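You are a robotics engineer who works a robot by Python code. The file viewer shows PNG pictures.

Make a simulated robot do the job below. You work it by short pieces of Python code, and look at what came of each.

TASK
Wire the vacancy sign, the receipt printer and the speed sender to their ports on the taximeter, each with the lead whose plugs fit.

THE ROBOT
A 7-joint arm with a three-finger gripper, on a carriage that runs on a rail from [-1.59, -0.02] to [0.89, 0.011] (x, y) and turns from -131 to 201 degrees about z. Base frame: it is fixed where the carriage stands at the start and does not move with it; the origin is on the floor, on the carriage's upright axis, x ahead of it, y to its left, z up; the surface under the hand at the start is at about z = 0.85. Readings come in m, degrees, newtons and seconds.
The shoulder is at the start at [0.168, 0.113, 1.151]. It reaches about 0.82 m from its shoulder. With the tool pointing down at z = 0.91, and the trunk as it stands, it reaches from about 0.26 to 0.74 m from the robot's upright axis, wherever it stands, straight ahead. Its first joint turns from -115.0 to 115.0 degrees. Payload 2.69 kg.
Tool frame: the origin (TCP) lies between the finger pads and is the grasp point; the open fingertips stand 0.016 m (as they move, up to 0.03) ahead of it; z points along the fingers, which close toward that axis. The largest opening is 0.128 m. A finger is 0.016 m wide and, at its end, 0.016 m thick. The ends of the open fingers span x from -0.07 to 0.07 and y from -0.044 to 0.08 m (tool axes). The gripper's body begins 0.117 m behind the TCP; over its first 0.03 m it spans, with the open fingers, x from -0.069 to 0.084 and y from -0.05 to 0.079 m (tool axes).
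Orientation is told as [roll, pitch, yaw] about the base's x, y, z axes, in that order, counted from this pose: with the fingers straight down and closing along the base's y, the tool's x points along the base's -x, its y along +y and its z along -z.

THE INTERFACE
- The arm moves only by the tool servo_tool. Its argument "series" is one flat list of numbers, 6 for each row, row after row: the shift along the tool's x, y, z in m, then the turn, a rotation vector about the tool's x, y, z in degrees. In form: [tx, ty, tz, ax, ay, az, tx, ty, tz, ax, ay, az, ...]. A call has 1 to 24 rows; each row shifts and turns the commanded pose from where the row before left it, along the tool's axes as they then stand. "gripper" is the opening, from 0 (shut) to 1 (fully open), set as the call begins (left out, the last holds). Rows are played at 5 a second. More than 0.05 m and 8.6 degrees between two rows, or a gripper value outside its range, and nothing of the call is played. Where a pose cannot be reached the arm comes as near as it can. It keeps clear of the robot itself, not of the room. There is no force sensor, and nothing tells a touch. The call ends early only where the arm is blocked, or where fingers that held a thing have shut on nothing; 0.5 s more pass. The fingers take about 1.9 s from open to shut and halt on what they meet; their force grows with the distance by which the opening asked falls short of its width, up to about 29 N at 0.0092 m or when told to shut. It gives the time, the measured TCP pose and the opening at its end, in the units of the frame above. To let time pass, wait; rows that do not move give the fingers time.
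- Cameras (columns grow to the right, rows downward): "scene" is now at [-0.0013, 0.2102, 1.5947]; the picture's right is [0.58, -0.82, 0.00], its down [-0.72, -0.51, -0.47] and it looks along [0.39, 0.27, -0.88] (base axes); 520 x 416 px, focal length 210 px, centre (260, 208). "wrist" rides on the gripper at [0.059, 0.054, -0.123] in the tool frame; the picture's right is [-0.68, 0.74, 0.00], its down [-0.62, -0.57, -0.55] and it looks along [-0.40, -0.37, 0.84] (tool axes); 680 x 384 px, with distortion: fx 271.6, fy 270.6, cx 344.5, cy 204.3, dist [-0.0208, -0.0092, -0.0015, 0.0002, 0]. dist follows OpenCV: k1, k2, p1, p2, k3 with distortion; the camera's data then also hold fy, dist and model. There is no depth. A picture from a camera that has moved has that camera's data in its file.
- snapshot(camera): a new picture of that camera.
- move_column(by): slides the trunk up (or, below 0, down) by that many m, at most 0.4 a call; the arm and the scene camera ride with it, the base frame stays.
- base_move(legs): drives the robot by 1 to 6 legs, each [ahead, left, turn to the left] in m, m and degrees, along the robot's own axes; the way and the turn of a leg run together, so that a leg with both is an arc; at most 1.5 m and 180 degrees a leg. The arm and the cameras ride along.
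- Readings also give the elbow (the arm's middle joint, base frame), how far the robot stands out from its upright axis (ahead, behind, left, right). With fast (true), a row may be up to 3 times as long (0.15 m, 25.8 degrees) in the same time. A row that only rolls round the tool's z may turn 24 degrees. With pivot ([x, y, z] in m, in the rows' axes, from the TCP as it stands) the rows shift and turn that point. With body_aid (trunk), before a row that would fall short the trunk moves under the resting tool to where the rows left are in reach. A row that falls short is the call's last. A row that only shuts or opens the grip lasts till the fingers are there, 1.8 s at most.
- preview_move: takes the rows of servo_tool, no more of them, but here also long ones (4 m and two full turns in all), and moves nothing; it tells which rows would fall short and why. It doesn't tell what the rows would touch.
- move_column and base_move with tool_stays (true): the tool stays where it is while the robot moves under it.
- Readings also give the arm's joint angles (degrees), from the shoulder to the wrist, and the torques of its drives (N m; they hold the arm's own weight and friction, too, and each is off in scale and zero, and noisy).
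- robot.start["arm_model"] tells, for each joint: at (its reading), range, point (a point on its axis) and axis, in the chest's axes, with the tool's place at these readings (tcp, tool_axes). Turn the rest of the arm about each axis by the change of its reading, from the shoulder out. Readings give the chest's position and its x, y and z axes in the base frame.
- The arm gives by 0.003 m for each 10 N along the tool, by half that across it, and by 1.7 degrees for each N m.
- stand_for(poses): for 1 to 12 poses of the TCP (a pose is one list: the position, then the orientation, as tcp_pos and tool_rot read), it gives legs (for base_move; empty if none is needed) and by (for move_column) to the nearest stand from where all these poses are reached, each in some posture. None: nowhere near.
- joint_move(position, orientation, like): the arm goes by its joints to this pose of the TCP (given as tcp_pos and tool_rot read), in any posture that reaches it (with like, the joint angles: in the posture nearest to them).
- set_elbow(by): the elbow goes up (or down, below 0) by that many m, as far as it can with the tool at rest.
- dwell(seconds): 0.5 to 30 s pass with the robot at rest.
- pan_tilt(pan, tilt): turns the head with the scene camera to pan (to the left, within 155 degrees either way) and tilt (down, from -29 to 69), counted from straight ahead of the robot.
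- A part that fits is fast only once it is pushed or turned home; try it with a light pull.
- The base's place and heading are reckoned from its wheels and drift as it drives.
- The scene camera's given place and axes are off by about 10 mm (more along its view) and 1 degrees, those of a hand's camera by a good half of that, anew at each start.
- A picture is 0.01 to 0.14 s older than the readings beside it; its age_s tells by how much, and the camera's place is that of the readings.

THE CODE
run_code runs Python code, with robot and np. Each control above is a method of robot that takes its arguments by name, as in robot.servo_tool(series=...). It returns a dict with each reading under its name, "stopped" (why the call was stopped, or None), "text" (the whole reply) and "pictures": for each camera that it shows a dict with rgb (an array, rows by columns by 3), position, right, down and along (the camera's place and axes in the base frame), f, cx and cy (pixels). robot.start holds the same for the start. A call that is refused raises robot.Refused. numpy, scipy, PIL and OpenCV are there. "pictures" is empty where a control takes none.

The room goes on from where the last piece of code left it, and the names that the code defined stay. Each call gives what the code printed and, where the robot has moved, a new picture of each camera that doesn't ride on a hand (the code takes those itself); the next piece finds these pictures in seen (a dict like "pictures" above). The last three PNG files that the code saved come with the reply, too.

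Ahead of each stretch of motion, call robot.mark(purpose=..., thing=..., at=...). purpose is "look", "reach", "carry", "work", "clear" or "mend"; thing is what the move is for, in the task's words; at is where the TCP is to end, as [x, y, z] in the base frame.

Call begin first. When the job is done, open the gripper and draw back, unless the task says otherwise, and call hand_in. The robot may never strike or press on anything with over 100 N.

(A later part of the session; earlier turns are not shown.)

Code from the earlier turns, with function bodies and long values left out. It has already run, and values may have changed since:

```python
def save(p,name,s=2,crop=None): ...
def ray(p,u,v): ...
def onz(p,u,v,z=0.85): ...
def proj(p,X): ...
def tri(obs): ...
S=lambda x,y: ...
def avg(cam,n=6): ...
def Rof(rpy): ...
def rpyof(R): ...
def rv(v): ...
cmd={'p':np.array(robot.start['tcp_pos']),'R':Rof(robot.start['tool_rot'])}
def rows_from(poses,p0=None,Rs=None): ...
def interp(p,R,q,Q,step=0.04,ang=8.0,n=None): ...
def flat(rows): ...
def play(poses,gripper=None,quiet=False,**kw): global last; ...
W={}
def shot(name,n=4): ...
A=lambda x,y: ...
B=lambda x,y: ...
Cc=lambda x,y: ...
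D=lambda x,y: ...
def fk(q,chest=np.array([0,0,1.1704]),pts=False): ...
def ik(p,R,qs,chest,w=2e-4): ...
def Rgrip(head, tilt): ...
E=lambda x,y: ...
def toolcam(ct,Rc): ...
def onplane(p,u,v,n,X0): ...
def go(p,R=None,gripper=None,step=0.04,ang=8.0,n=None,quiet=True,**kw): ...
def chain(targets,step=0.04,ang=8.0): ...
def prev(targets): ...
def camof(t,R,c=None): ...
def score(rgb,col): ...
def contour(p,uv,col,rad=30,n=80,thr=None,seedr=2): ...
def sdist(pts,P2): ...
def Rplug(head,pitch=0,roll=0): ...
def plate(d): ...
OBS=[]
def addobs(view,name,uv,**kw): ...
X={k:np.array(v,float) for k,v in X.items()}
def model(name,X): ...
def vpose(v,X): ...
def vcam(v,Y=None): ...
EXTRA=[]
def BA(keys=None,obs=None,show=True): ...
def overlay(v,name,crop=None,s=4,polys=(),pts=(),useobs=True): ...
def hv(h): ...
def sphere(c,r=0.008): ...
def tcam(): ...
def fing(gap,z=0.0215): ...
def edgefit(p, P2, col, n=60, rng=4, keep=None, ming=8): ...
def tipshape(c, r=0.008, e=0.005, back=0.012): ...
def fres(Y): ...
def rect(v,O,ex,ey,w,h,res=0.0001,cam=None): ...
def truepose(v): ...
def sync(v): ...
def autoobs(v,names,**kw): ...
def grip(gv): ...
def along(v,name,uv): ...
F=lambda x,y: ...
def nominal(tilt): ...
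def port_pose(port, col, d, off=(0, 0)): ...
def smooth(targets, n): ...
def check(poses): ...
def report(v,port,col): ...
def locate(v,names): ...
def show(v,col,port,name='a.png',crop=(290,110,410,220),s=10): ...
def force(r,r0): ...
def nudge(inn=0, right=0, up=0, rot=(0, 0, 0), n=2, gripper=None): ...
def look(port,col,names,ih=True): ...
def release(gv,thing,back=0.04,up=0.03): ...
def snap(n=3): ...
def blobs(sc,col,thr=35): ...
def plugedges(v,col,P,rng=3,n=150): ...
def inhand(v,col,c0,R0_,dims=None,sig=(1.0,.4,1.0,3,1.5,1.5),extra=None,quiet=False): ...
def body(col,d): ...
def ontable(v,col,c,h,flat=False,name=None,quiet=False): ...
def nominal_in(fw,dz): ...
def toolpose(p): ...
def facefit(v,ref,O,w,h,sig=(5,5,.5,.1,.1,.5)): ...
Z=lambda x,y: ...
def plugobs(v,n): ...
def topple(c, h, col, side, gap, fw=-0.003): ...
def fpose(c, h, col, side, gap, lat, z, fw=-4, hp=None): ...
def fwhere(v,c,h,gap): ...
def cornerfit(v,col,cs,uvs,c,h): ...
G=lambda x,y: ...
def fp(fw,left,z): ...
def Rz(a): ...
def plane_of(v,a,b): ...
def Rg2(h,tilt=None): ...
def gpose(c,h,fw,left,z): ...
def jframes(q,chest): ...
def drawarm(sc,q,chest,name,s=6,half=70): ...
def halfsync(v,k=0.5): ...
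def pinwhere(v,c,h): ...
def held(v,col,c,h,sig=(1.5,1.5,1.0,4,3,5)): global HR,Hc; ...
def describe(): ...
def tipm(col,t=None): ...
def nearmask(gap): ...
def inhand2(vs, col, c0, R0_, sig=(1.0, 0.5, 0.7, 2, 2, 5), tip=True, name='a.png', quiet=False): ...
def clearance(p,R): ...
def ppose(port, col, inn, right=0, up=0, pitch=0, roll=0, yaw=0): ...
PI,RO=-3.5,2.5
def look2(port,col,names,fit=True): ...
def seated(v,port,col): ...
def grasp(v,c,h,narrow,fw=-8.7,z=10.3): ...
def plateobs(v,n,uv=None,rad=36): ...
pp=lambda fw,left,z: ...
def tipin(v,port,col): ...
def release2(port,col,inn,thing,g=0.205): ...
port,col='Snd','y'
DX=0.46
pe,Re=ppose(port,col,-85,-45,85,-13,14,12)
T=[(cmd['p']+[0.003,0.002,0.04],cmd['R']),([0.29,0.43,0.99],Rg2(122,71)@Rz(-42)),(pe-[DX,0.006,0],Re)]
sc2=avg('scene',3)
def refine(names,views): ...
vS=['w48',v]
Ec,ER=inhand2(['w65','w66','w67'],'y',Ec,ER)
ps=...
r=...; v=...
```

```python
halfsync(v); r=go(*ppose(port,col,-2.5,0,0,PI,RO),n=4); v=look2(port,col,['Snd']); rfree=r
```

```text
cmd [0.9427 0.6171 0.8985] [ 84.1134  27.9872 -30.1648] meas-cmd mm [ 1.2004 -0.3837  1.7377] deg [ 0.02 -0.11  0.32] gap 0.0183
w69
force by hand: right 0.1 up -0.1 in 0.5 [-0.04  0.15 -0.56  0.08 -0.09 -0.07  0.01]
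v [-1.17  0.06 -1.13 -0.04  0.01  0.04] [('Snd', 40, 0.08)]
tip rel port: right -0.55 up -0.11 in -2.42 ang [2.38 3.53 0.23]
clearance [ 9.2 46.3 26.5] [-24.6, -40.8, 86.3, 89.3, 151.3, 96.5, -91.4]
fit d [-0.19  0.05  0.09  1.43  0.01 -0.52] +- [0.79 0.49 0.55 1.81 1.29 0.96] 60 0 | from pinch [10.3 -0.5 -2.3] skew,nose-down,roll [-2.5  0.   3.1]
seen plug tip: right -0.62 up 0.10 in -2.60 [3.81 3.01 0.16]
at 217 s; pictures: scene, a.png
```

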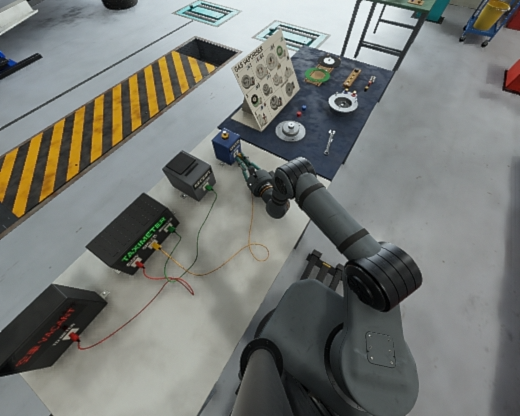

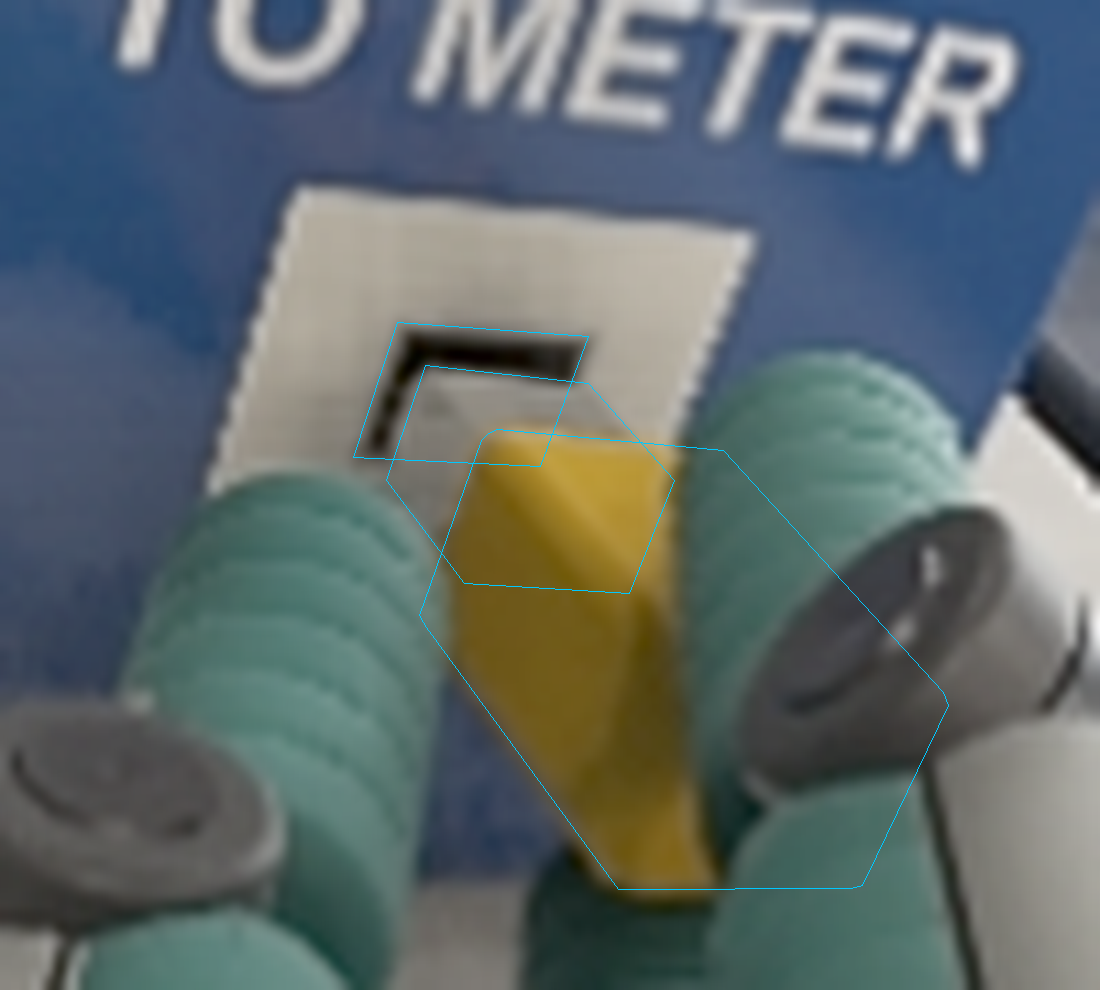

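```python
sync(v)
robot.mark(purpose='work',thing='yellow lead, second plug into the speed sender',at=list(ppose(port,col,12.2,0,0,PI,RO)[0]))
r=play([ppose(port,col,a,b,0,PI,RO,y) for a,b,y in [(-0.8,-.1,0),(1,-.1,0),(3.5,-.1,0),(6.5,-.2,0)]],quiet=True)
v=look2(port,col,['Snd'])
if tipin(v,port,col)>3:
    r=play([ppose(port,col,a,b,0,PI,RO,y) for a,b,y in [(9,-.4,.1),(12.6,-1.2,.4),(16.6,-2.2,.7),(19.6,-3.1,.9),(22.6,-3.8,1.1),(25.6,-4.3,1.3)]],quiet=True)
    v=look2(port,col,['Snd'])
```

```text
cmd [0.9424 0.6261 0.8985] [ 84.1134  27.9872 -30.1648] meas-cmd mm [ 1.4135 -3.2805  0.9377] deg [ 0.53  0.05 -0.36] gap 0.0183
w70
force by hand: right 3.3 up -1.8 in 8.0 [-1.75 -0.55 -0.12 -1.76 -0.13 -0.31 -0.02]
v [-0.96  0.09 -0.76 -0.02  0.01  0.03] [('Snd', 32, 0.14)]
tip rel port: right 0.56 up -0.02 in 3.25 ang [ 2.6   2.99 -0.42]
clearance [ 8.1 44.7 24.3] [-26.0, -39.8, 87.0, 87.7, 152.6, 95.8, -90.7]
fit d [-0.15  0.06  0.12  1.32 -0.2  -0.59] +- [0.79 0.49 0.55 1.8  1.31 0.97] 60 0 | from pinch [10.4 -0.5 -2.3] skew,nose-down,roll [-2.6 -0.2  3. ]
seen plug tip: right 0.36 up 0.21 in 3.12 [ 3.92  2.39 -0.27]
cmd [0.9392 0.6447 0.8985] [ 84.1134  27.9872 -28.8648] meas-cmd mm [  3.8033 -12.7224   0.3377] deg [ 0.32  0.06 -1.57] gap 0.0183
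w71
force by hand: right 4.0 up -1.8 in 23.5 [-6.9  -4.91 -4.63 -5.44 -2.13 -0.85 -0.04]
v [-0.64  0.11 -0.47 -0.01  0.    0.02] [('Snd', 23, 0.13)]
tip rel port: right 0.69 up 0.17 in 11.96 ang [ 2.63  3.11 -0.39]
clearance [ 8.7 45.3 25.3] [-27.8, -38.0, 87.5, 85.4, 153.8, 93.0, -89.7]
fit d [-0.22  0.06  0.22  0.83 -2.22 -1.1 ] +- [0.8  0.49 0.55 1.87 1.42 1.03] 59 0 | from pinch [10.3 -0.5 -2.2] skew,nose-down,roll [-3.2 -2.2  2.6]
seen plug tip: right -0.54 up 0.70 in 11.75 [3.52 1.96 1.79]
at 220 s; pictures: scene, a.png
```

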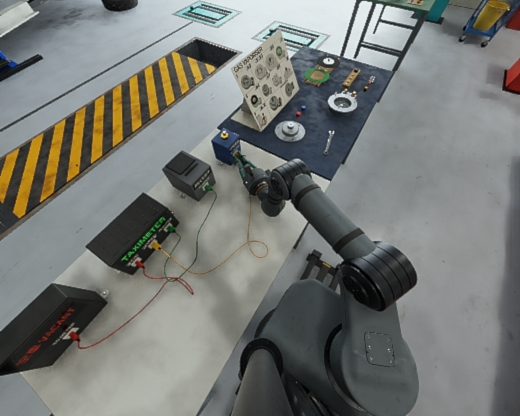

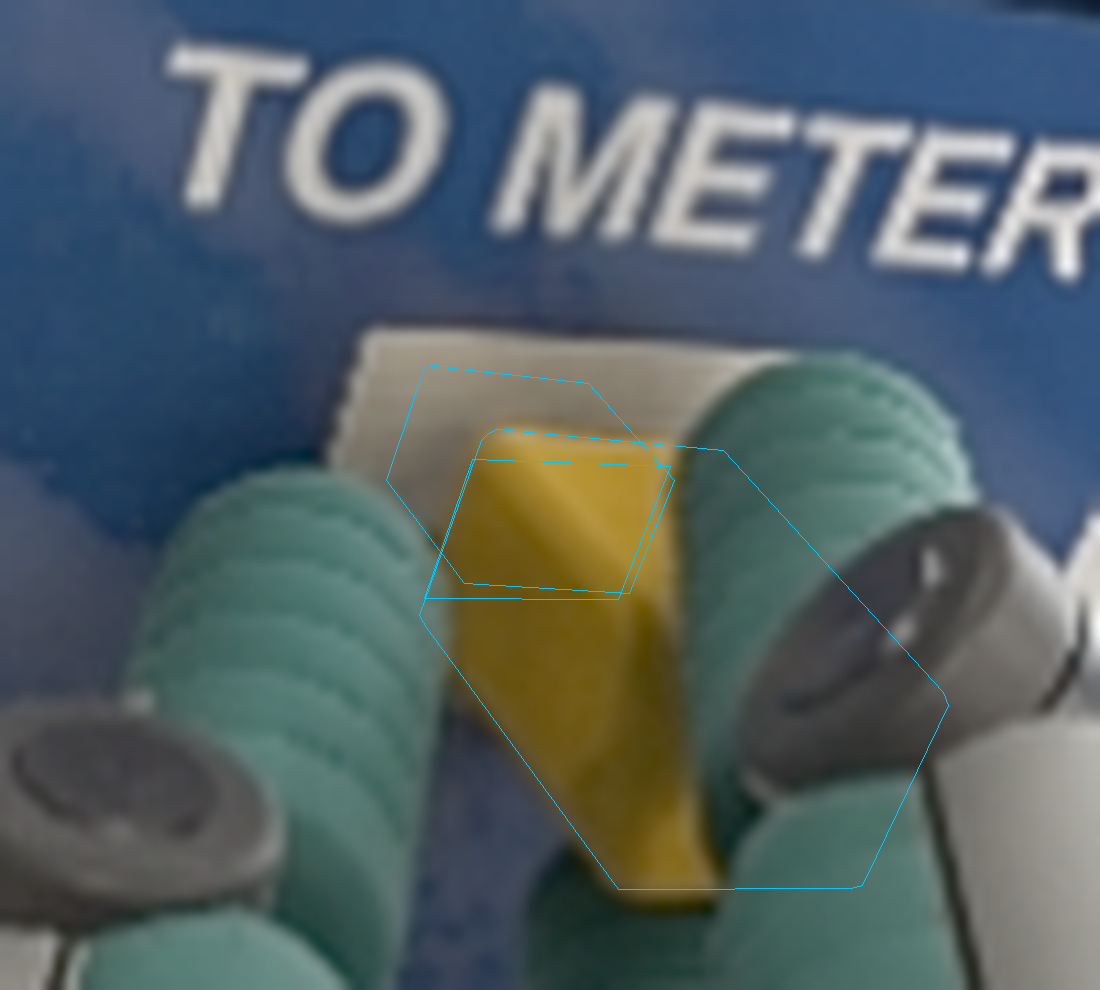

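```python
ps=[ppose(port,col,a,b,0,PI,RO,y) for a,b,y in [(20.6,-3,.9),(15.6,-1.5,.5),(11.6,-.2,.2),(8.5,0.6,0)]]
r=play(ps,quiet=True); v=look2(port,col,['Snd'])
```

```text
cmd [0.9432 0.6281 0.8985] [ 84.1134  27.9872 -30.1648] meas-cmd mm [-0.2613  3.8096  0.5377] deg [0.22 0.23 0.02] gap 0.0183
w72
force by hand: right -1.8 up 0.1 in -5.3 [ 1.39  0.77  2.28  1.06  0.16  0.03 -0.06]
v [-0.04 -0.12 -0.24 -0.01  0.    0.  ] [('Snd', 23, 0.1)]
tip rel port: right 0.57 up -0.07 in 12.27 ang [ 2.75  3.23 -0.17]
clearance [ 8.9 45.5 25.9] [-27.2, -38.6, 86.8, 86.6, 153.2, 93.8, -89.9]
fit d [-0.21  0.05  0.14  0.65 -1.34 -0.9 ] +- [0.79 0.49 0.55 1.8  1.35 0.97] 59 0 | from pinch [10.3 -0.5 -2.2] skew,nose-down,roll [-2.9 -1.3  2.4]
seen plug tip: right -0.18 up 0.35 in 12.07 [3.43 2.3  1.13]
at 221 s; pictures: scene, a.png
```

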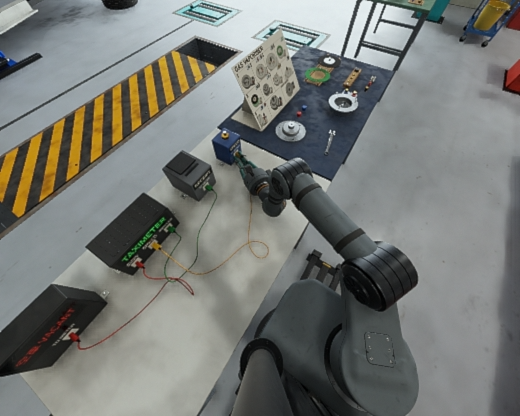

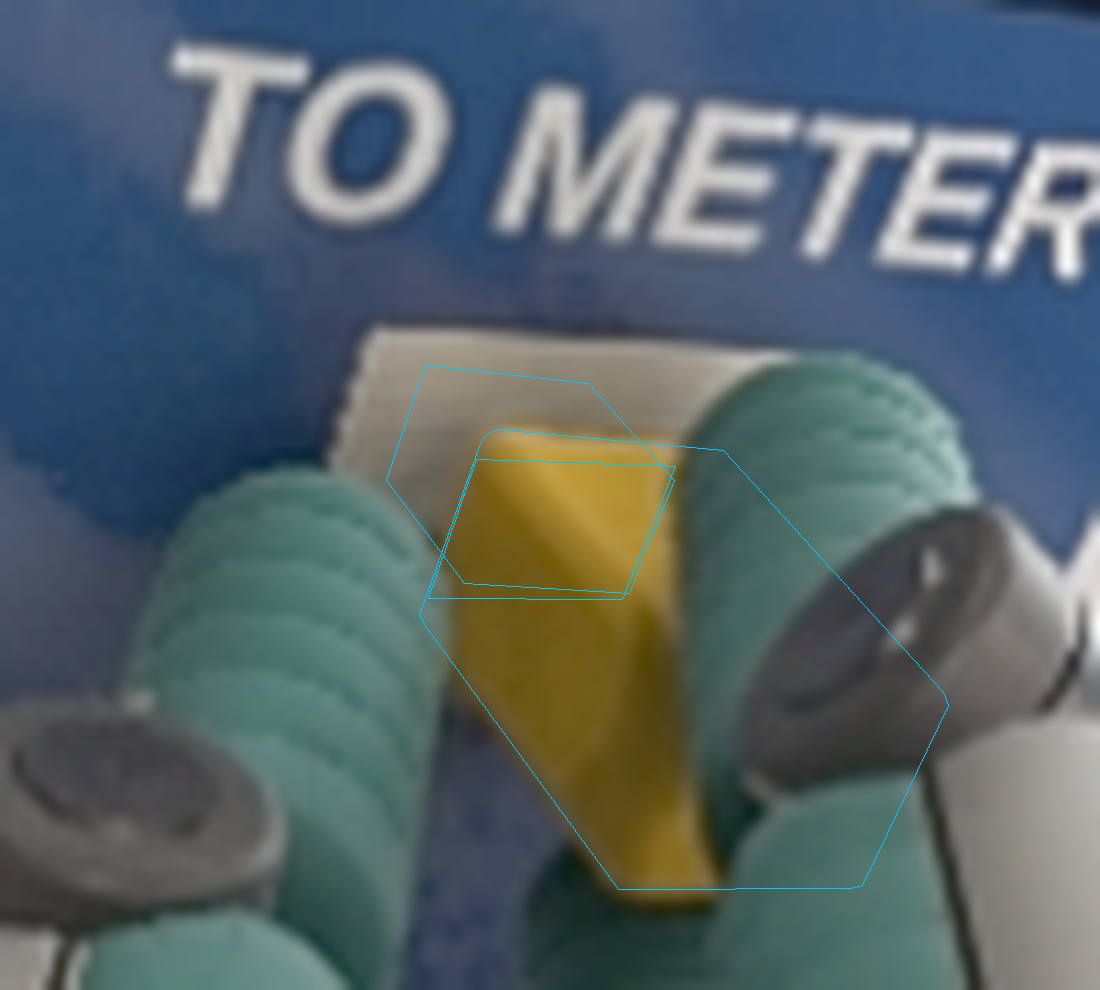

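```python
r=release2(port,col,8.5,'yellow lead, second plug')
v=snap(); locate(v,['Snd']); pts,poly=seated(v,'Snd','y')
u=proj(vcam(v),X['Snd'][:3]*1e-3)[0]; overlay(v,'a.png',(u[0]-60,u[1]-50,u[0]+70,u[1]+70),8,polys=[poly],pts=[pts],useobs=False)
save(W[v],'b.png',2); sc2=avg('scene',3); save(sc2,'c.png',5,(90,110,330,320))
```

```text
every row is in reach
time_s: 222.9
tcp_pos: [0.9276, 0.5909, 0.9451]
tool_rot: [74.5, 22.7, -25.6]
finger_gap: 0.0258
joint angles: [-19.7, -41.5, 68.3, 107.6, 143.7, 85.2, -90.3]
joint torques: [0.19, -0.14, -16.5, -3.72, -0.07, 1.59, -0.04]
elbow: [0.8106, 0.2923, 1.2416]
joints allow a turn about the tool's z of: [260.0, -80.0]
trunk travel left (down, up): [-0.787, 0.203]
robot x, y, heading: [0.459, -0.0001, -2.1]
stands out: [0.647, 2.262, 0.639, 0.227]
chest position: [0.4577, 0.0053, 1.1716]
chest axes: [[0.9994, -0.0342, 0.0001], [0.0342, 0.9994, -0.0002], [-0.0001, 0.0002, 1.0]]
head pan, tilt: [35.2, 61.7]
cmd [0.9269 0.5929 0.9471] [ 74.8277  22.5465 -25.1399] meas-cmd mm [ 0.724  -2.0067 -2.0299] deg [-0.21  0.27 -0.33] gap 0.0258
w73
v [-0.27  0.25  0.09  0.01  0.01  0.02] [('Snd', 30, 0.12)]
fit d [ 0.14 -0.23  0.17  0.52 -1.73 -0.89] +- [0.27 0.17 0.19 1.56 1.27 1.2 ] 72 res 0.23
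Snd gap between body and plate 0.9 mm, right 0.2 up 0.2
at 223 s; pictures: scene, a.png, b.png, c.png
```

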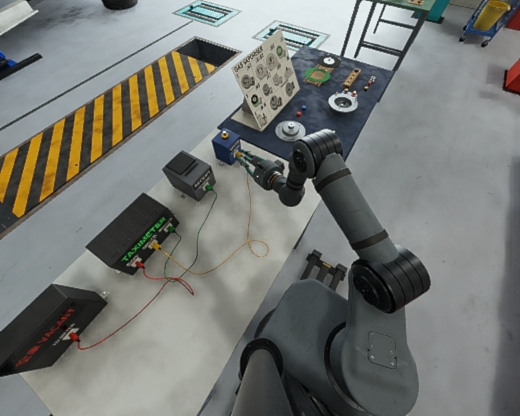

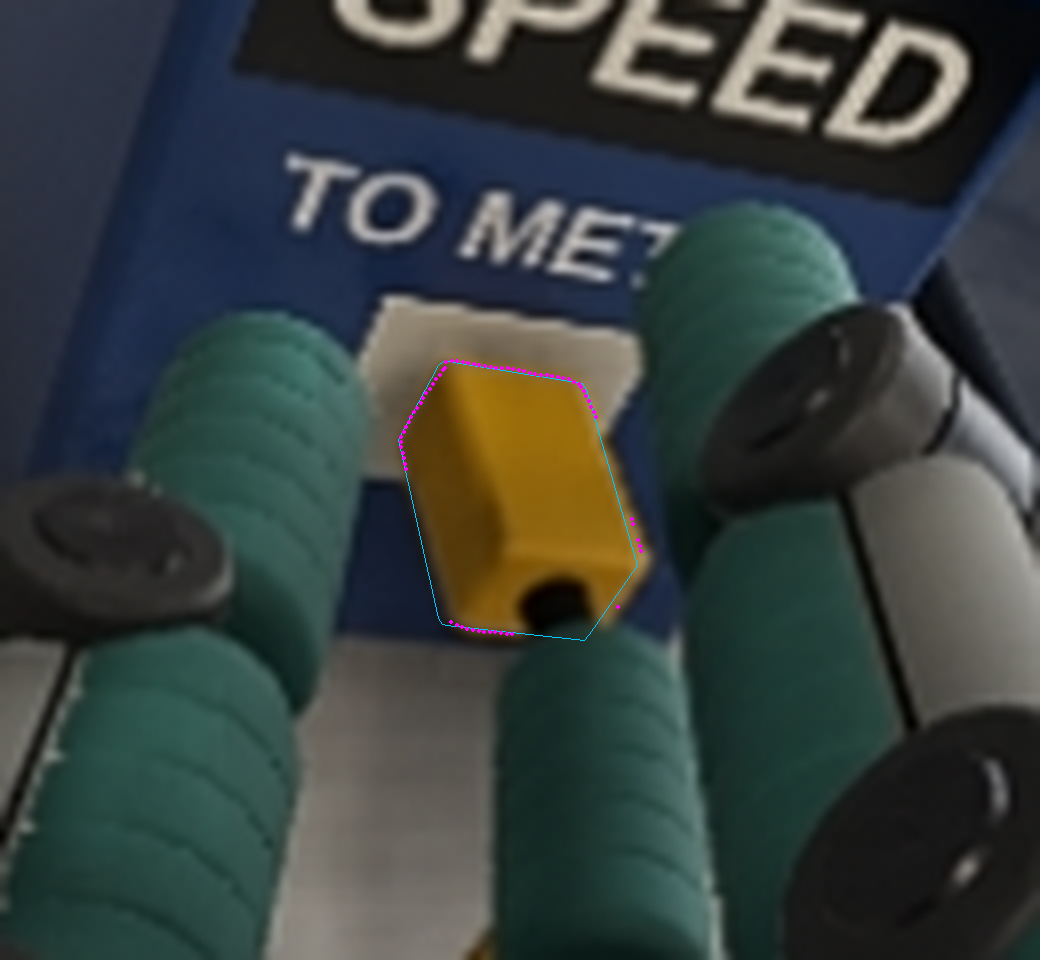

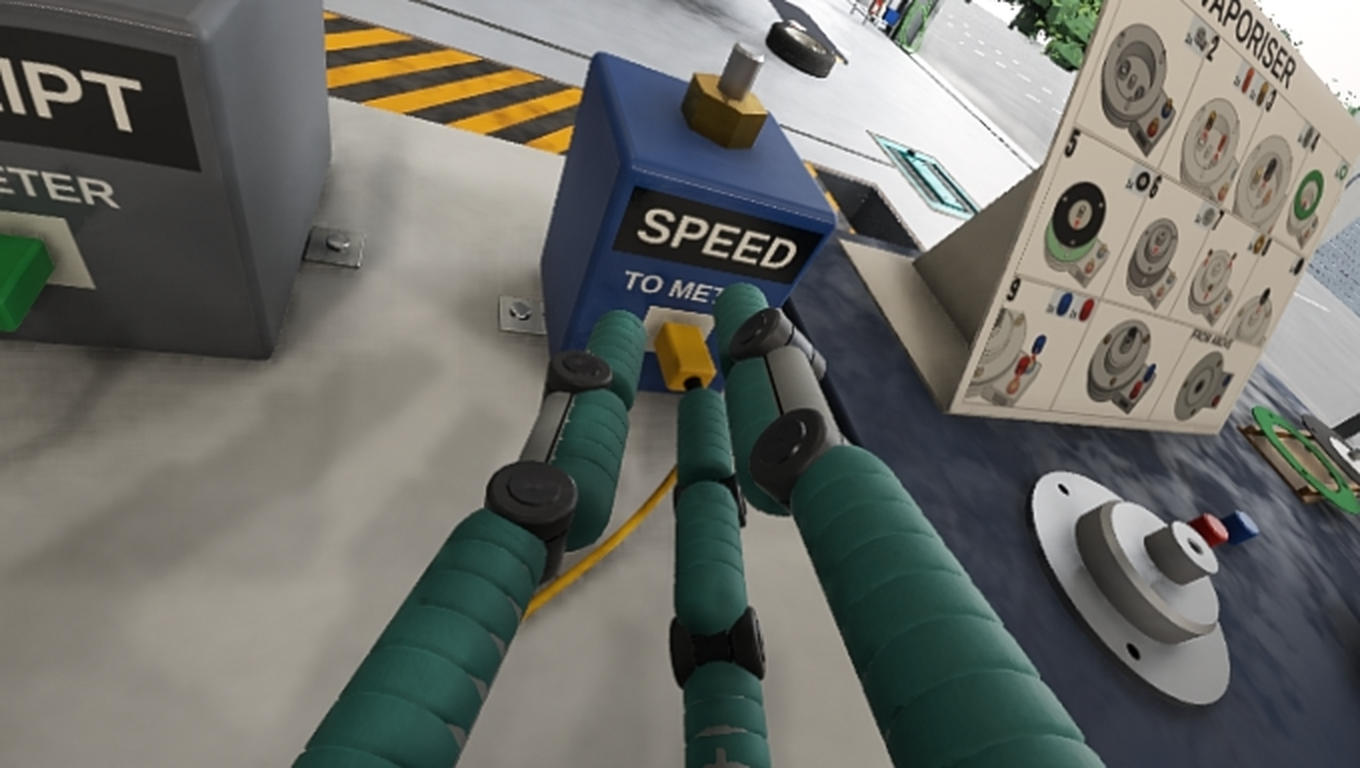

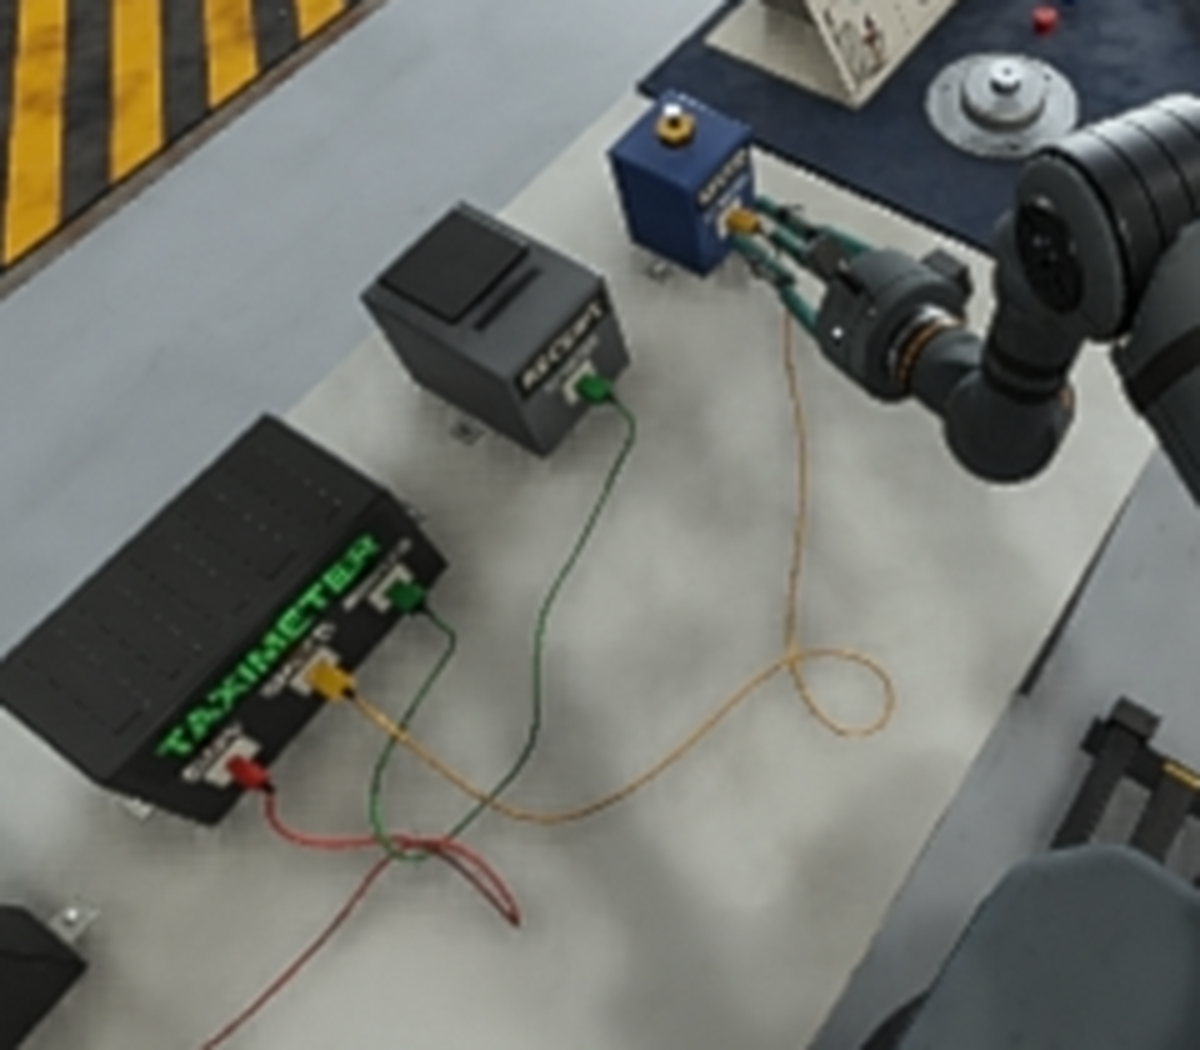

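```python
pf,Rf=ppose(port,col,-115,-45,160,-22,8,16)
ps=smooth([(pf,Rf)],8)
if check(ps):
    robot.mark(purpose='clear',thing='speed sender and its lead',at=list(pf))
    r=play(ps,gripper=1.0)
    v=snap(); save(W[v],'a.png',2)
    sc2=avg('scene',5); save(sc2,'b.png',4,(0,100,330,400)); save(sc2,'c.png',14,(45,310,115,365))
```

```text
every row is in reach
time_s: 225.0
tcp_pos: [0.9119, 0.5072, 1.0747]
tool_rot: [64.0, 21.4, -24.1]
finger_gap: 0.1277
joint angles: [-14.5, -38.6, 30.8, 130.5, 134.3, 57.6, -71.5]
joint torques: [0.35, 0.29, -12.72, -4.77, 0.18, 1.6, 0.02]
elbow: [0.7824, 0.1739, 1.4002]
joints allow a turn about the tool's z of: [240.0, -100.0]
trunk travel left (down, up): [-0.787, 0.203]
robot x, y, heading: [0.459, -0.0001, -2.1]
stands out: [0.647, 2.262, 0.557, 0.227]
chest position: [0.4579, 0.0055, 1.1701]
chest axes: [[0.9994, -0.0342, 0.0], [0.0342, 0.9994, 0.0], [0.0, 0.0, 1.0]]
head pan, tilt: [35.2, 61.7]
cmd [0.9126 0.5052 1.0759] [ 64.1187  21.4952 -23.8479] meas-cmd mm [-0.7032  1.9922 -1.2033] deg [-0.14 -0.04 -0.21] gap 0.1277
w74
at 225 s; pictures: scene, a.png, b.png, c.png
```

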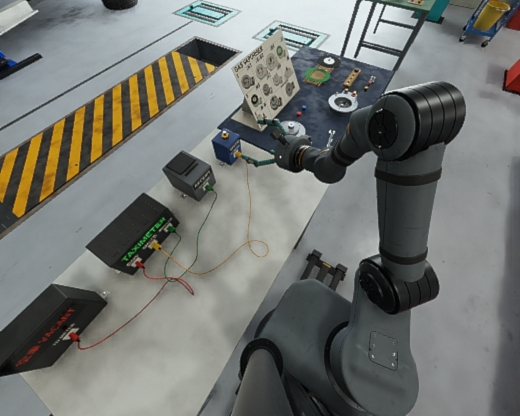

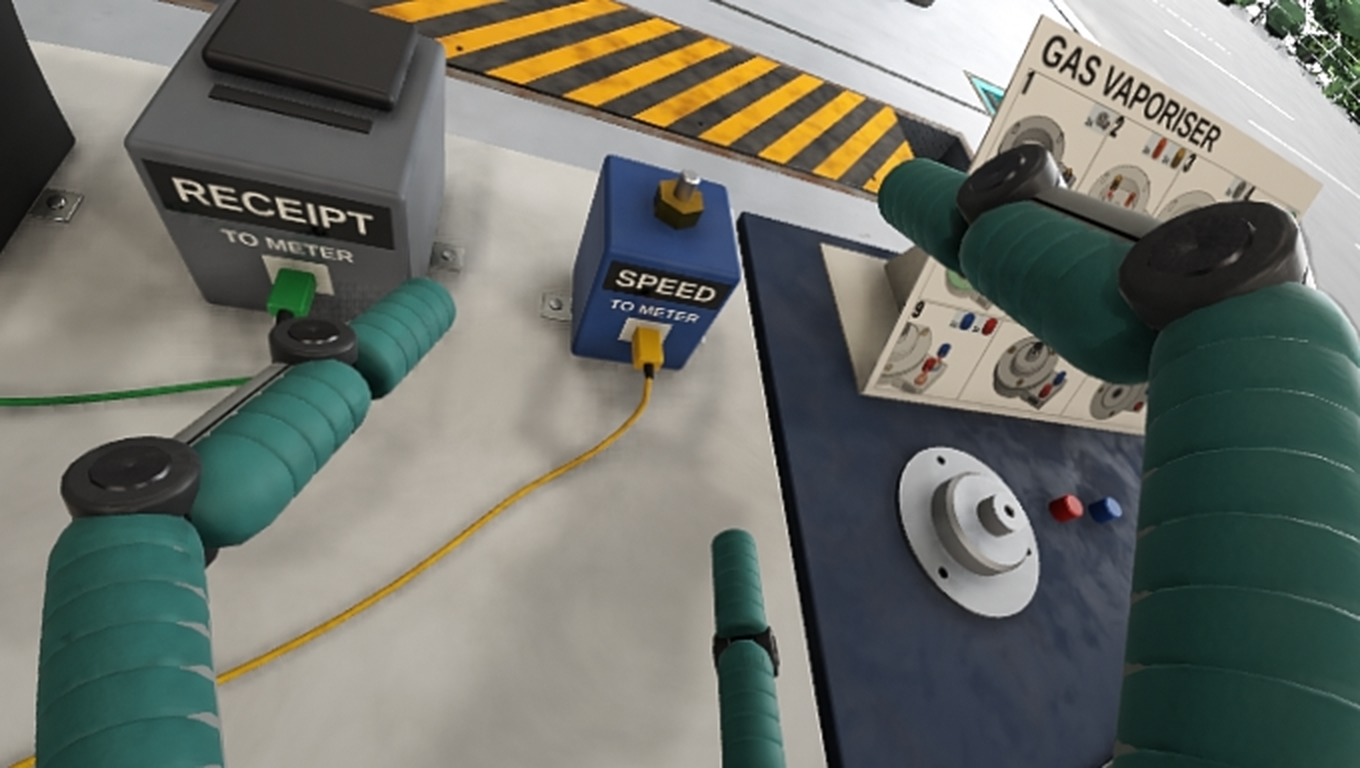

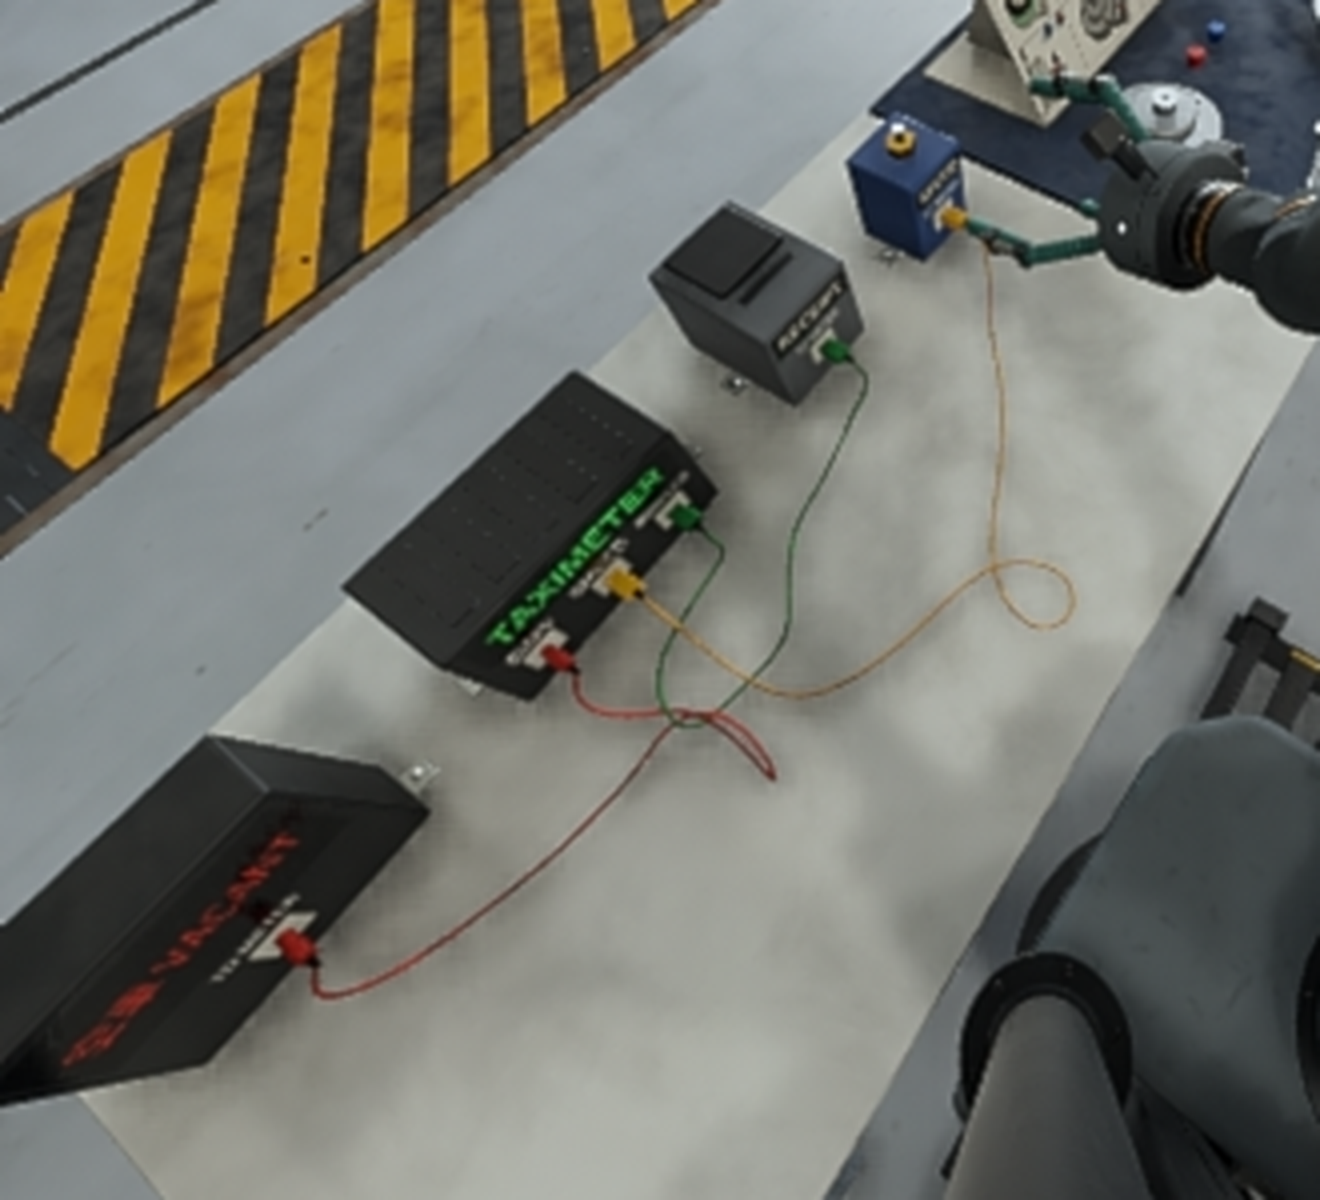

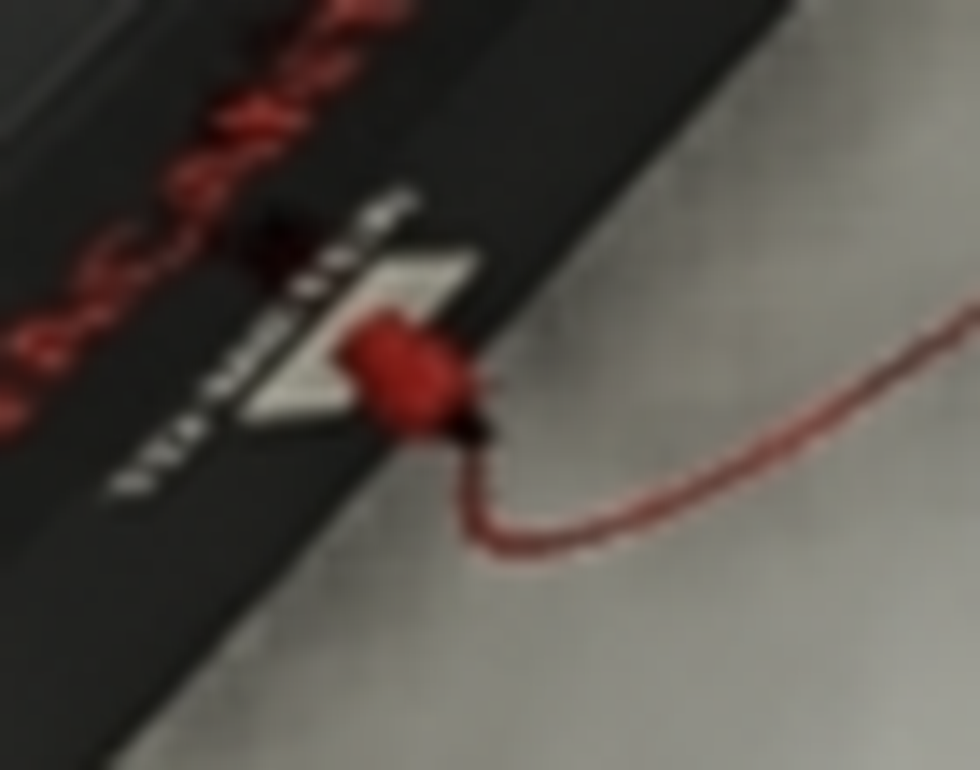

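Request:
hand_in()

```text
Handed in.
```

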